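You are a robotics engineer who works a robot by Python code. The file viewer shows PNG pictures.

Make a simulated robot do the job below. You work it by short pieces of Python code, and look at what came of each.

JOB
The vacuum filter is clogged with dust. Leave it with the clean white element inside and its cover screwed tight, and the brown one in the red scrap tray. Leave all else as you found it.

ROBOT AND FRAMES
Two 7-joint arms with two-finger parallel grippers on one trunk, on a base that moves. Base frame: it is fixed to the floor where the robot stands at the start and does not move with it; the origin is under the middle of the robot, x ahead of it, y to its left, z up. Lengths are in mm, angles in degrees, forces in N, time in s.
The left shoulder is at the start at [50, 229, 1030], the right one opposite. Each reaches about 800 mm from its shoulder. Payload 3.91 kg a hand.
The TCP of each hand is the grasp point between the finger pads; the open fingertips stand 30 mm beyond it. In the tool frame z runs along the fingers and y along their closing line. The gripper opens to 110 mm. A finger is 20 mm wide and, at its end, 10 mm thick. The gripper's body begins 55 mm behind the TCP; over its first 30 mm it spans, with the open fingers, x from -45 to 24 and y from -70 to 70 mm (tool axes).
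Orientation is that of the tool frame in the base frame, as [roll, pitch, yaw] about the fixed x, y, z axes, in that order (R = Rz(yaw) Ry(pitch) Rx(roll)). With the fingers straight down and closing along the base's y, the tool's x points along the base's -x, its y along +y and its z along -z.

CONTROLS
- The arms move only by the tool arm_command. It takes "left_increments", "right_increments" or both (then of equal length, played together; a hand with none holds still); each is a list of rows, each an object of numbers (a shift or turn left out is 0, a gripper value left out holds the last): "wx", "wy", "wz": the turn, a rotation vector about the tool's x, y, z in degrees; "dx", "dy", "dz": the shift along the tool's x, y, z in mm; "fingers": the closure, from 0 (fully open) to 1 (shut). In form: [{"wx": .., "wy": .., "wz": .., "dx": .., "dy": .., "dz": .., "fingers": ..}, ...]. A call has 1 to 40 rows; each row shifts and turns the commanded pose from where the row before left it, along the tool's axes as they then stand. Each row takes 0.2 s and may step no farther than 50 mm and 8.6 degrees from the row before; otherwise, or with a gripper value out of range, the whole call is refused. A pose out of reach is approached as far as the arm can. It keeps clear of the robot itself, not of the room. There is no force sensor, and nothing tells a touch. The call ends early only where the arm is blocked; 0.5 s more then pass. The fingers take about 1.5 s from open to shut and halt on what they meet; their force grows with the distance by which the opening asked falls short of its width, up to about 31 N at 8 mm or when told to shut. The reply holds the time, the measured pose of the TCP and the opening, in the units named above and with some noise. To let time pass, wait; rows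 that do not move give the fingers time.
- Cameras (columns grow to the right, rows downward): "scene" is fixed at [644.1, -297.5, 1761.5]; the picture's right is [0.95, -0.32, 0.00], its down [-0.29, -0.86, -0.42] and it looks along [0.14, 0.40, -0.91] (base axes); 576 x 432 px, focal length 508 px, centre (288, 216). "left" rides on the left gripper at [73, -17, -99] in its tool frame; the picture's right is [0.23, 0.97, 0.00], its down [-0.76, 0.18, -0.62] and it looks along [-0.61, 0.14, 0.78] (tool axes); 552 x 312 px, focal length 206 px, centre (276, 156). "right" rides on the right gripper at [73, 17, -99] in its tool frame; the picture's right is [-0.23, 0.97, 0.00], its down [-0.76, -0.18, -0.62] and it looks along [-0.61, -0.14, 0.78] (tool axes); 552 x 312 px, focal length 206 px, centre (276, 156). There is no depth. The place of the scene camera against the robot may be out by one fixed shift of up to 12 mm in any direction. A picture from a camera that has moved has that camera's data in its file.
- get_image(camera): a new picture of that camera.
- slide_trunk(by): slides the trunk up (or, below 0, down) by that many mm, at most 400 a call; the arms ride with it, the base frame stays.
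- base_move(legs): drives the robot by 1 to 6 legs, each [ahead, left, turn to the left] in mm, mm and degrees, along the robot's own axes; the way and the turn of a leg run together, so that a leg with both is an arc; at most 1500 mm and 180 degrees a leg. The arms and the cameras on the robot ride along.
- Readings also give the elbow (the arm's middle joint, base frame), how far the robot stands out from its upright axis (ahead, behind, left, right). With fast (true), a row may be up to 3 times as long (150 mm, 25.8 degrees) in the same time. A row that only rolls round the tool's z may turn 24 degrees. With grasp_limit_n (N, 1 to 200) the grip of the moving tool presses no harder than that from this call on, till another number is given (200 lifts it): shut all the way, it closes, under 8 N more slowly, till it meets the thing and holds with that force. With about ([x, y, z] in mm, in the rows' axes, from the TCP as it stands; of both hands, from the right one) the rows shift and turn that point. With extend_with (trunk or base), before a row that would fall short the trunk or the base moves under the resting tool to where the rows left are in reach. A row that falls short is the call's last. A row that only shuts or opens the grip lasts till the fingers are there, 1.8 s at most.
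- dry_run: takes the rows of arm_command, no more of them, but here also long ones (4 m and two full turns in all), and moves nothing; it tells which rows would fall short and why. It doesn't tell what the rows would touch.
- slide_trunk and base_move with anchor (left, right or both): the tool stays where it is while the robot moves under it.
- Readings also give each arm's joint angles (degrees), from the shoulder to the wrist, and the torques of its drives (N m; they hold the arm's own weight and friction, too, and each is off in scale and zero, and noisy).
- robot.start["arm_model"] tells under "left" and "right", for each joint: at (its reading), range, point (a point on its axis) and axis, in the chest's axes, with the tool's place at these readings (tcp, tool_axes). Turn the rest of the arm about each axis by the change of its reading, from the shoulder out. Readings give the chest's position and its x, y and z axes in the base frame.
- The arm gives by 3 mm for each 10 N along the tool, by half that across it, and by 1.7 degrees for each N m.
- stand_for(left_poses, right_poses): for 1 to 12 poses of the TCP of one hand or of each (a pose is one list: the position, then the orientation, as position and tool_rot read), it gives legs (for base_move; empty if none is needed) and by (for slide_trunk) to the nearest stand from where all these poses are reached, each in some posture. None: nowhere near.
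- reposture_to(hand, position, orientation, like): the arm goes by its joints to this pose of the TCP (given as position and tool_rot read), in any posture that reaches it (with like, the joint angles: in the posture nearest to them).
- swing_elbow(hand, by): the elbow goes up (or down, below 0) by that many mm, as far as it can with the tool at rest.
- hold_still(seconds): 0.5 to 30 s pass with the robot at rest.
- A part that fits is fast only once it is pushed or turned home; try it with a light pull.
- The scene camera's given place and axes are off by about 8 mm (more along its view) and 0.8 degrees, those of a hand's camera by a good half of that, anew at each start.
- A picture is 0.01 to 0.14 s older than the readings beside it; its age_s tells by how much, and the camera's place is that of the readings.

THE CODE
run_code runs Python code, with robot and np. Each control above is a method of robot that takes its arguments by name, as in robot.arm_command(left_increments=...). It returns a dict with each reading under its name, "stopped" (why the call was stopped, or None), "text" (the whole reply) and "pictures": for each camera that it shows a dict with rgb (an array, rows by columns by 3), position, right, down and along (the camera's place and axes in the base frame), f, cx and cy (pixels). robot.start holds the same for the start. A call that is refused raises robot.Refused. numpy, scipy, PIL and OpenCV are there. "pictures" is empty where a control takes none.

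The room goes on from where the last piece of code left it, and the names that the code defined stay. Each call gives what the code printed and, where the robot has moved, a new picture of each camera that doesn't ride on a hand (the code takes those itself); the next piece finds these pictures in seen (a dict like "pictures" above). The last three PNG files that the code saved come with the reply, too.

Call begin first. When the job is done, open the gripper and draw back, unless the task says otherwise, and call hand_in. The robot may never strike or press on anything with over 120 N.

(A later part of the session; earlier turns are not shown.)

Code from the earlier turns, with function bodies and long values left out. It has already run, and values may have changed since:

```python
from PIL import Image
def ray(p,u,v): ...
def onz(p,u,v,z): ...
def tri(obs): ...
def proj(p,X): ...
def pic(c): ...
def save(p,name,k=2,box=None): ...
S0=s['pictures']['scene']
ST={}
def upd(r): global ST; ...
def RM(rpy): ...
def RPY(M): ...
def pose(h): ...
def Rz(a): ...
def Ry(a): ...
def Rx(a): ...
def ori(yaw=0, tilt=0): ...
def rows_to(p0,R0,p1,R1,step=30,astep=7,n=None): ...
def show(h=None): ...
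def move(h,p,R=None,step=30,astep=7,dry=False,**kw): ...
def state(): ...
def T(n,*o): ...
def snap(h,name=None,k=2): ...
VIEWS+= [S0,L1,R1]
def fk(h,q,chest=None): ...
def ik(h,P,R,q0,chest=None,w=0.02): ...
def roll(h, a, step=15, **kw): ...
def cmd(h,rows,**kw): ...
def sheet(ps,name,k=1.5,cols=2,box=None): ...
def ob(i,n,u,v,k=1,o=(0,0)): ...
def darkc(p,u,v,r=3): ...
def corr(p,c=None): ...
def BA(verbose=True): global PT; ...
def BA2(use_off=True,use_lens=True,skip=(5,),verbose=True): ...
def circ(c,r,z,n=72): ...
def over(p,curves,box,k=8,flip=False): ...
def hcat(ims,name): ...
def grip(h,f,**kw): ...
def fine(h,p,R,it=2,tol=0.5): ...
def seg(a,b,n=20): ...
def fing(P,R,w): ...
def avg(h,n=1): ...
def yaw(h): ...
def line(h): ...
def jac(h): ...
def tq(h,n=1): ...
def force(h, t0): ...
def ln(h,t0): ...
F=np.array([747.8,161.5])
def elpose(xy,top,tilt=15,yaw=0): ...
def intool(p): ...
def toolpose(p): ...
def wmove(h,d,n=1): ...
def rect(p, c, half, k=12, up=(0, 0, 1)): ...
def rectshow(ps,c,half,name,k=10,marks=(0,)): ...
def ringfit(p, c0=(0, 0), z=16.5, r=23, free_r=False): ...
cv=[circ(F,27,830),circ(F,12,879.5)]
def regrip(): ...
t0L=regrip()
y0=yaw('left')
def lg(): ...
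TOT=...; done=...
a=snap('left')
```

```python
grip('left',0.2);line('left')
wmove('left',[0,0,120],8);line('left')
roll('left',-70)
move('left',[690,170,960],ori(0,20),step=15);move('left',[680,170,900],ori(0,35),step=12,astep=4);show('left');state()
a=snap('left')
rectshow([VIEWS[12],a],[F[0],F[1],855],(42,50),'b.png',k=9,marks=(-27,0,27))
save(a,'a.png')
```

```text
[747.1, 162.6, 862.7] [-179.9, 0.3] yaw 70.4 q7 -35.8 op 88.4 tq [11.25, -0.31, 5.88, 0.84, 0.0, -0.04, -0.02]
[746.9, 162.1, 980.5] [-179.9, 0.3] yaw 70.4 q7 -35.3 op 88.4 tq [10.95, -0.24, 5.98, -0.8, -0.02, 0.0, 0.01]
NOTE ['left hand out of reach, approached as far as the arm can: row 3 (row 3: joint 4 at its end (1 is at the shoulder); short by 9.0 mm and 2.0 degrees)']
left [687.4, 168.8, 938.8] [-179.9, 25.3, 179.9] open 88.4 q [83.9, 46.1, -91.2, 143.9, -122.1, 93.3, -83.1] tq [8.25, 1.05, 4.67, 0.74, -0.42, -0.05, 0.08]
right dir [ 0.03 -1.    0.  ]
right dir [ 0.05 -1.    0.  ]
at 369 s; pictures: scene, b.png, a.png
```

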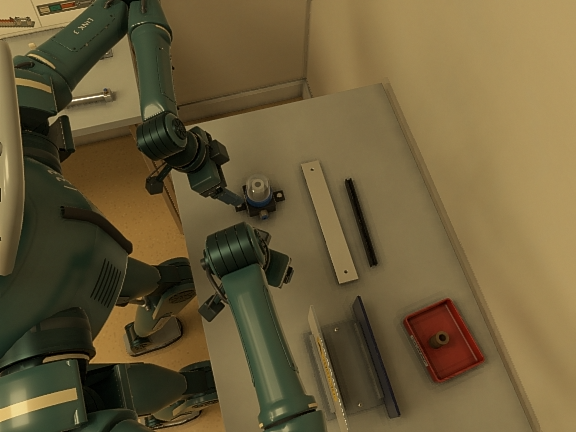

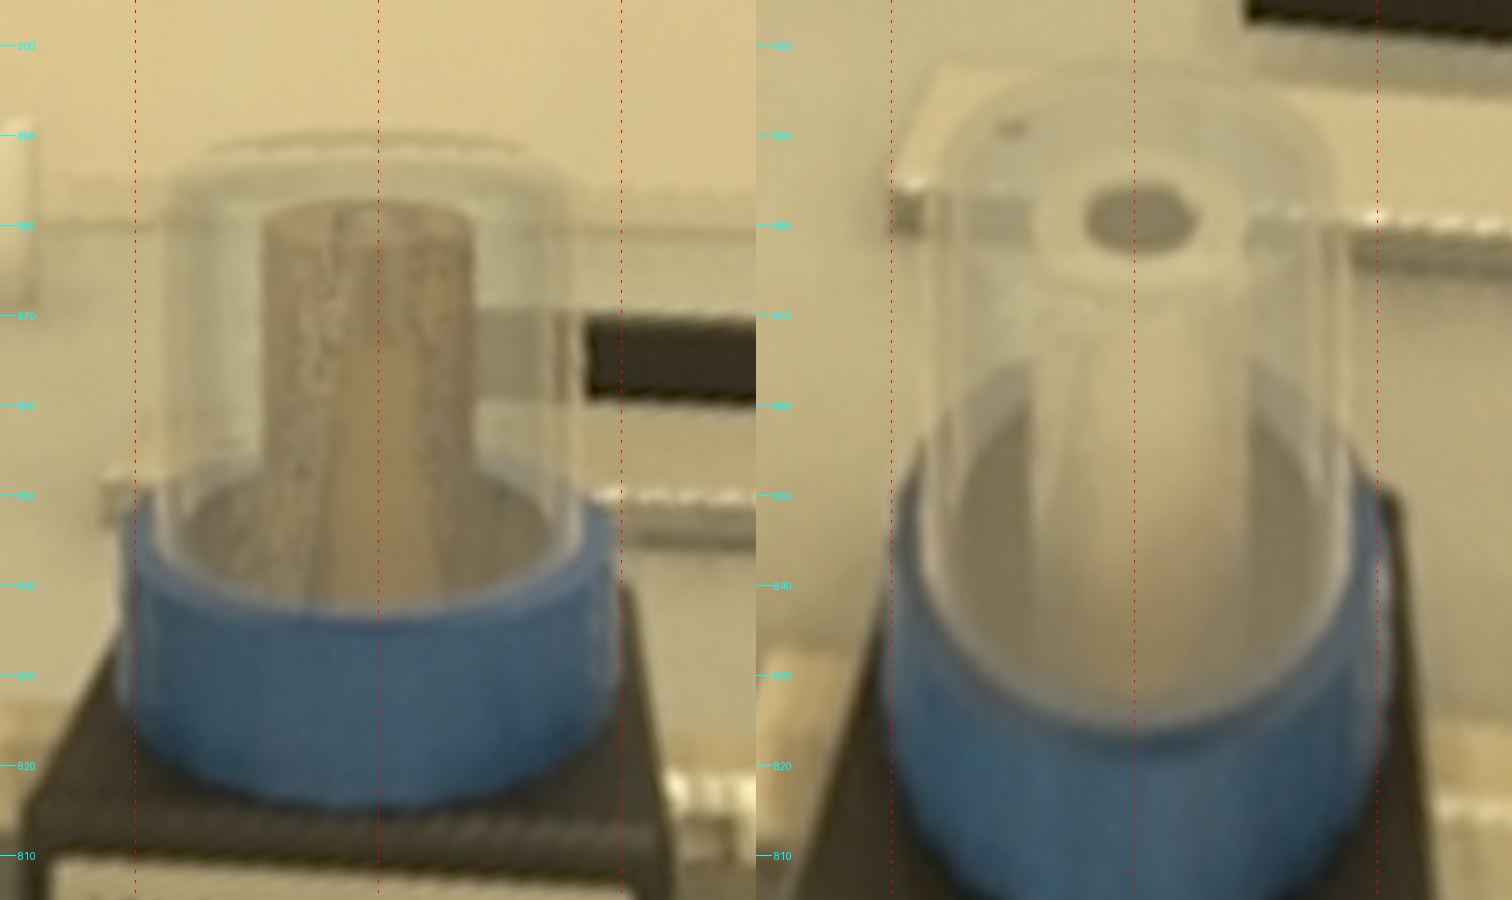

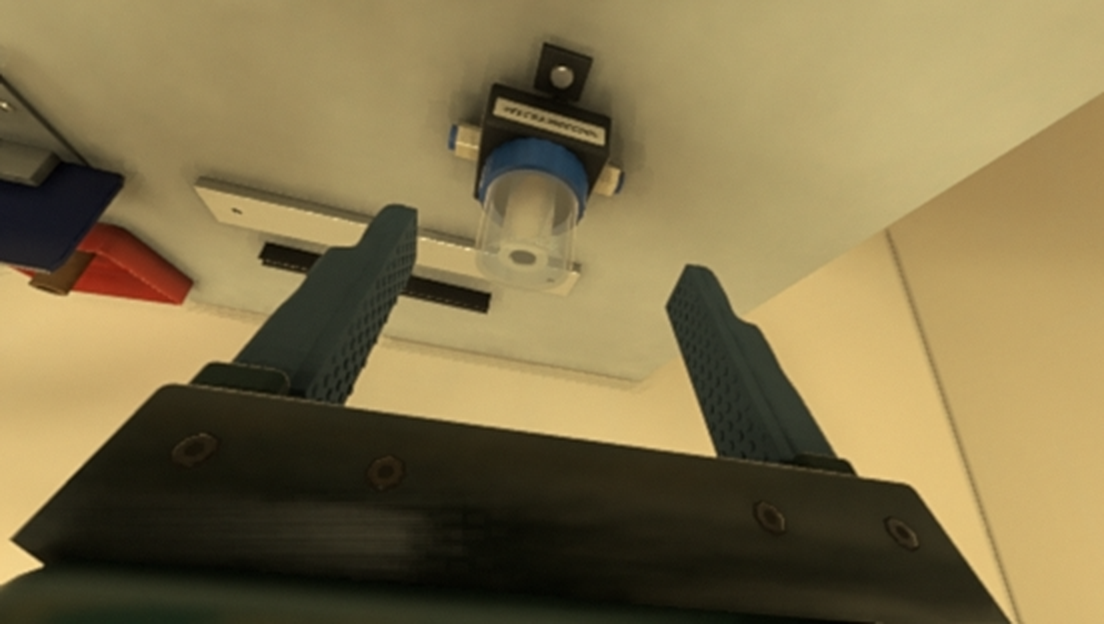

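```python
move('left',[730,230,1060],ori(0,5),step=20);grip('left',0.0)
move('right',[720,-100,1080],ori(0),step=20);grip('right',0.0,grasp_limit_n=200)
r=upd(robot.base_move(legs=[[-250,0,0]]));show();print(r['stopped'])
e=pic('scene')
A=S0['rgb'].astype(float);B=e['rgb'].astype(float);B2=B*(A[130:430,230:520].mean()/B[130:430,230:520].mean())
D=np.clip(np.abs(A-B2).max(2)*4,0,255).astype(np.uint8)
hcat([Image.fromarray(x).convert('RGB').crop((150,70,540,432)).resize((585,543),Image.LANCZOS) for x in (S0['rgb'],e['rgb'],D)],'a.png')
hcat([Image.fromarray(x).crop((225,160,295,230)).resize((630,630),Image.LANCZOS) for x in (S0['rgb'],e['rgb'])],'b.png')
```

```text
left [483.7, 228.3, 1058.4] [179.8, 5.1, -180.0] open 109.9 q [97.9, 52.8, -75.3, 120.7, -79.7, 103.7, -110.6] tq [9.3, -1.13, 5.31, -1.65, -0.06, -0.02, 0.06]
right [475.1, -101.4, 1078.7] [-179.9, 0.0, 179.9] open 110.0 q [116.7, 40.2, -94.1, 114.3, -66.1, 93.7, -105.7] tq [10.64, -2.01, 6.27, -2.17, 0.14, -0.03, -0.15]
None
at 377 s; pictures: scene, a.png, b.png
```

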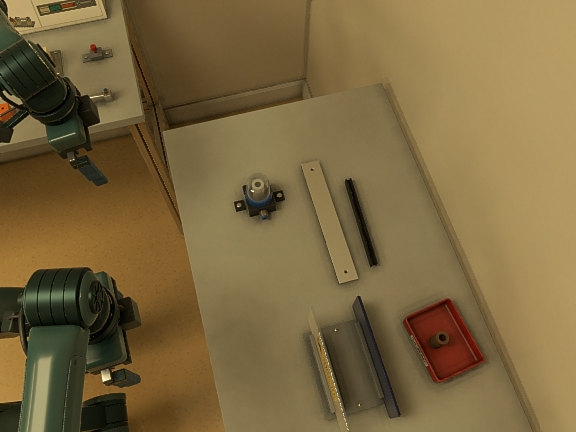

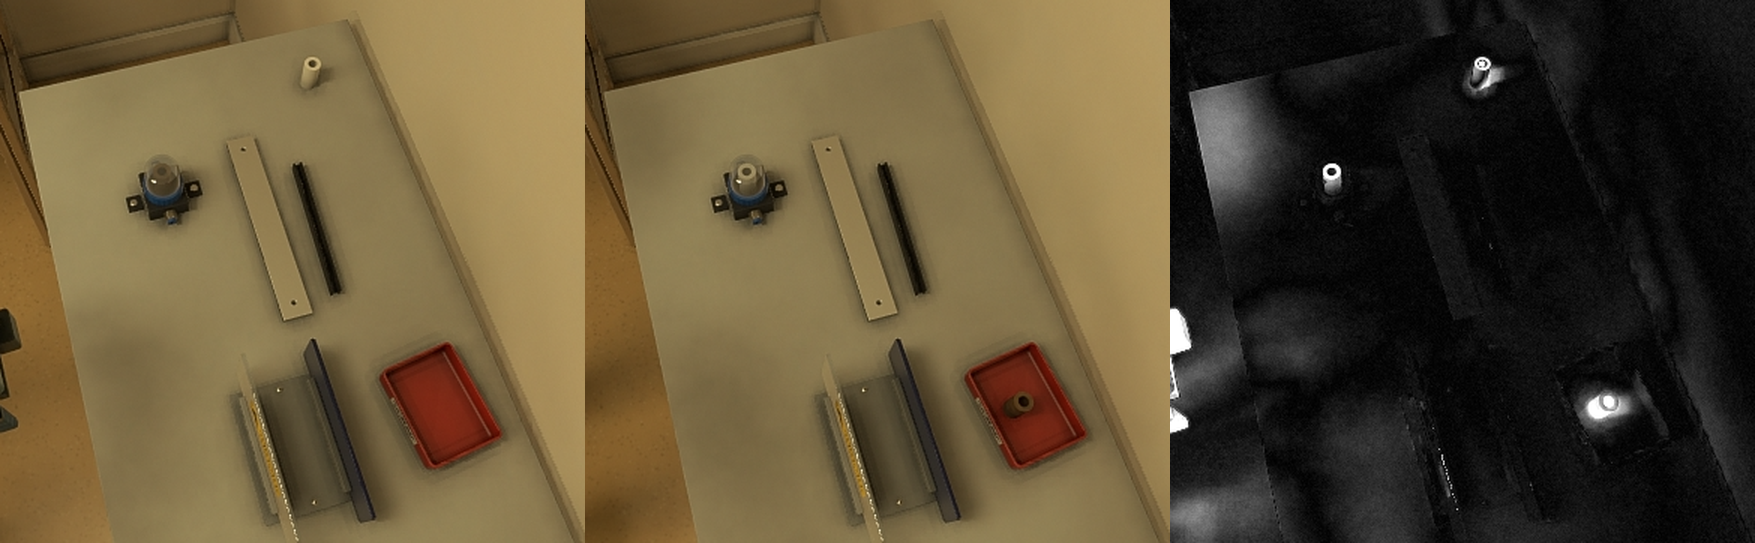

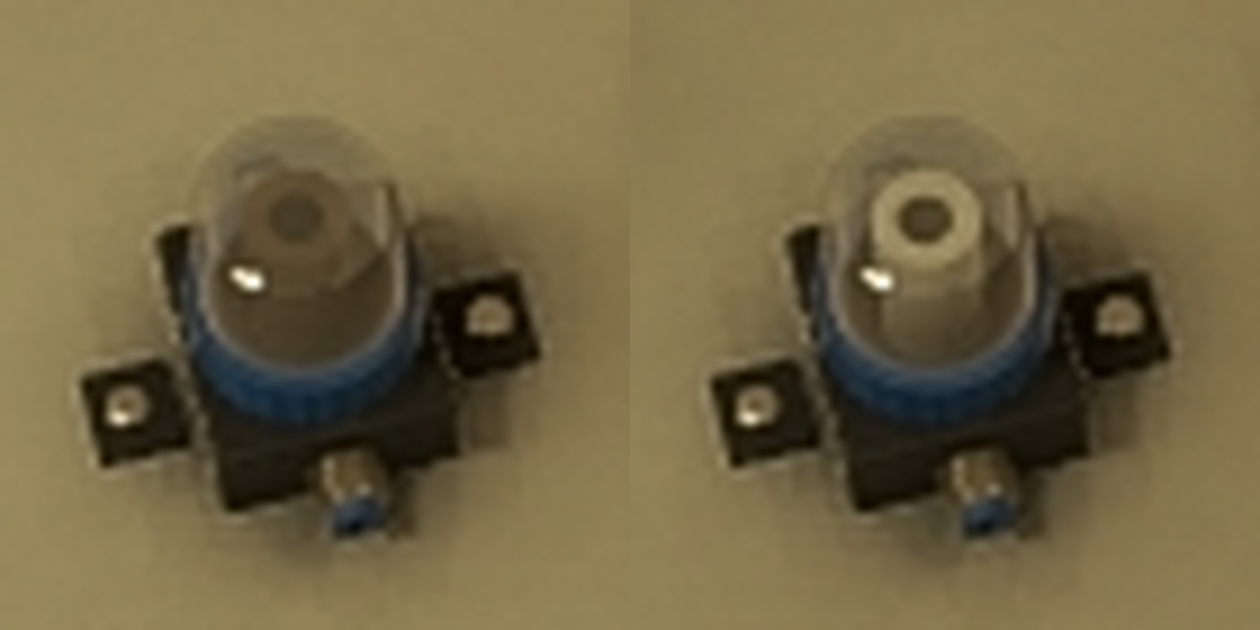

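Request:
hand_in()

```text
Handed in.
```

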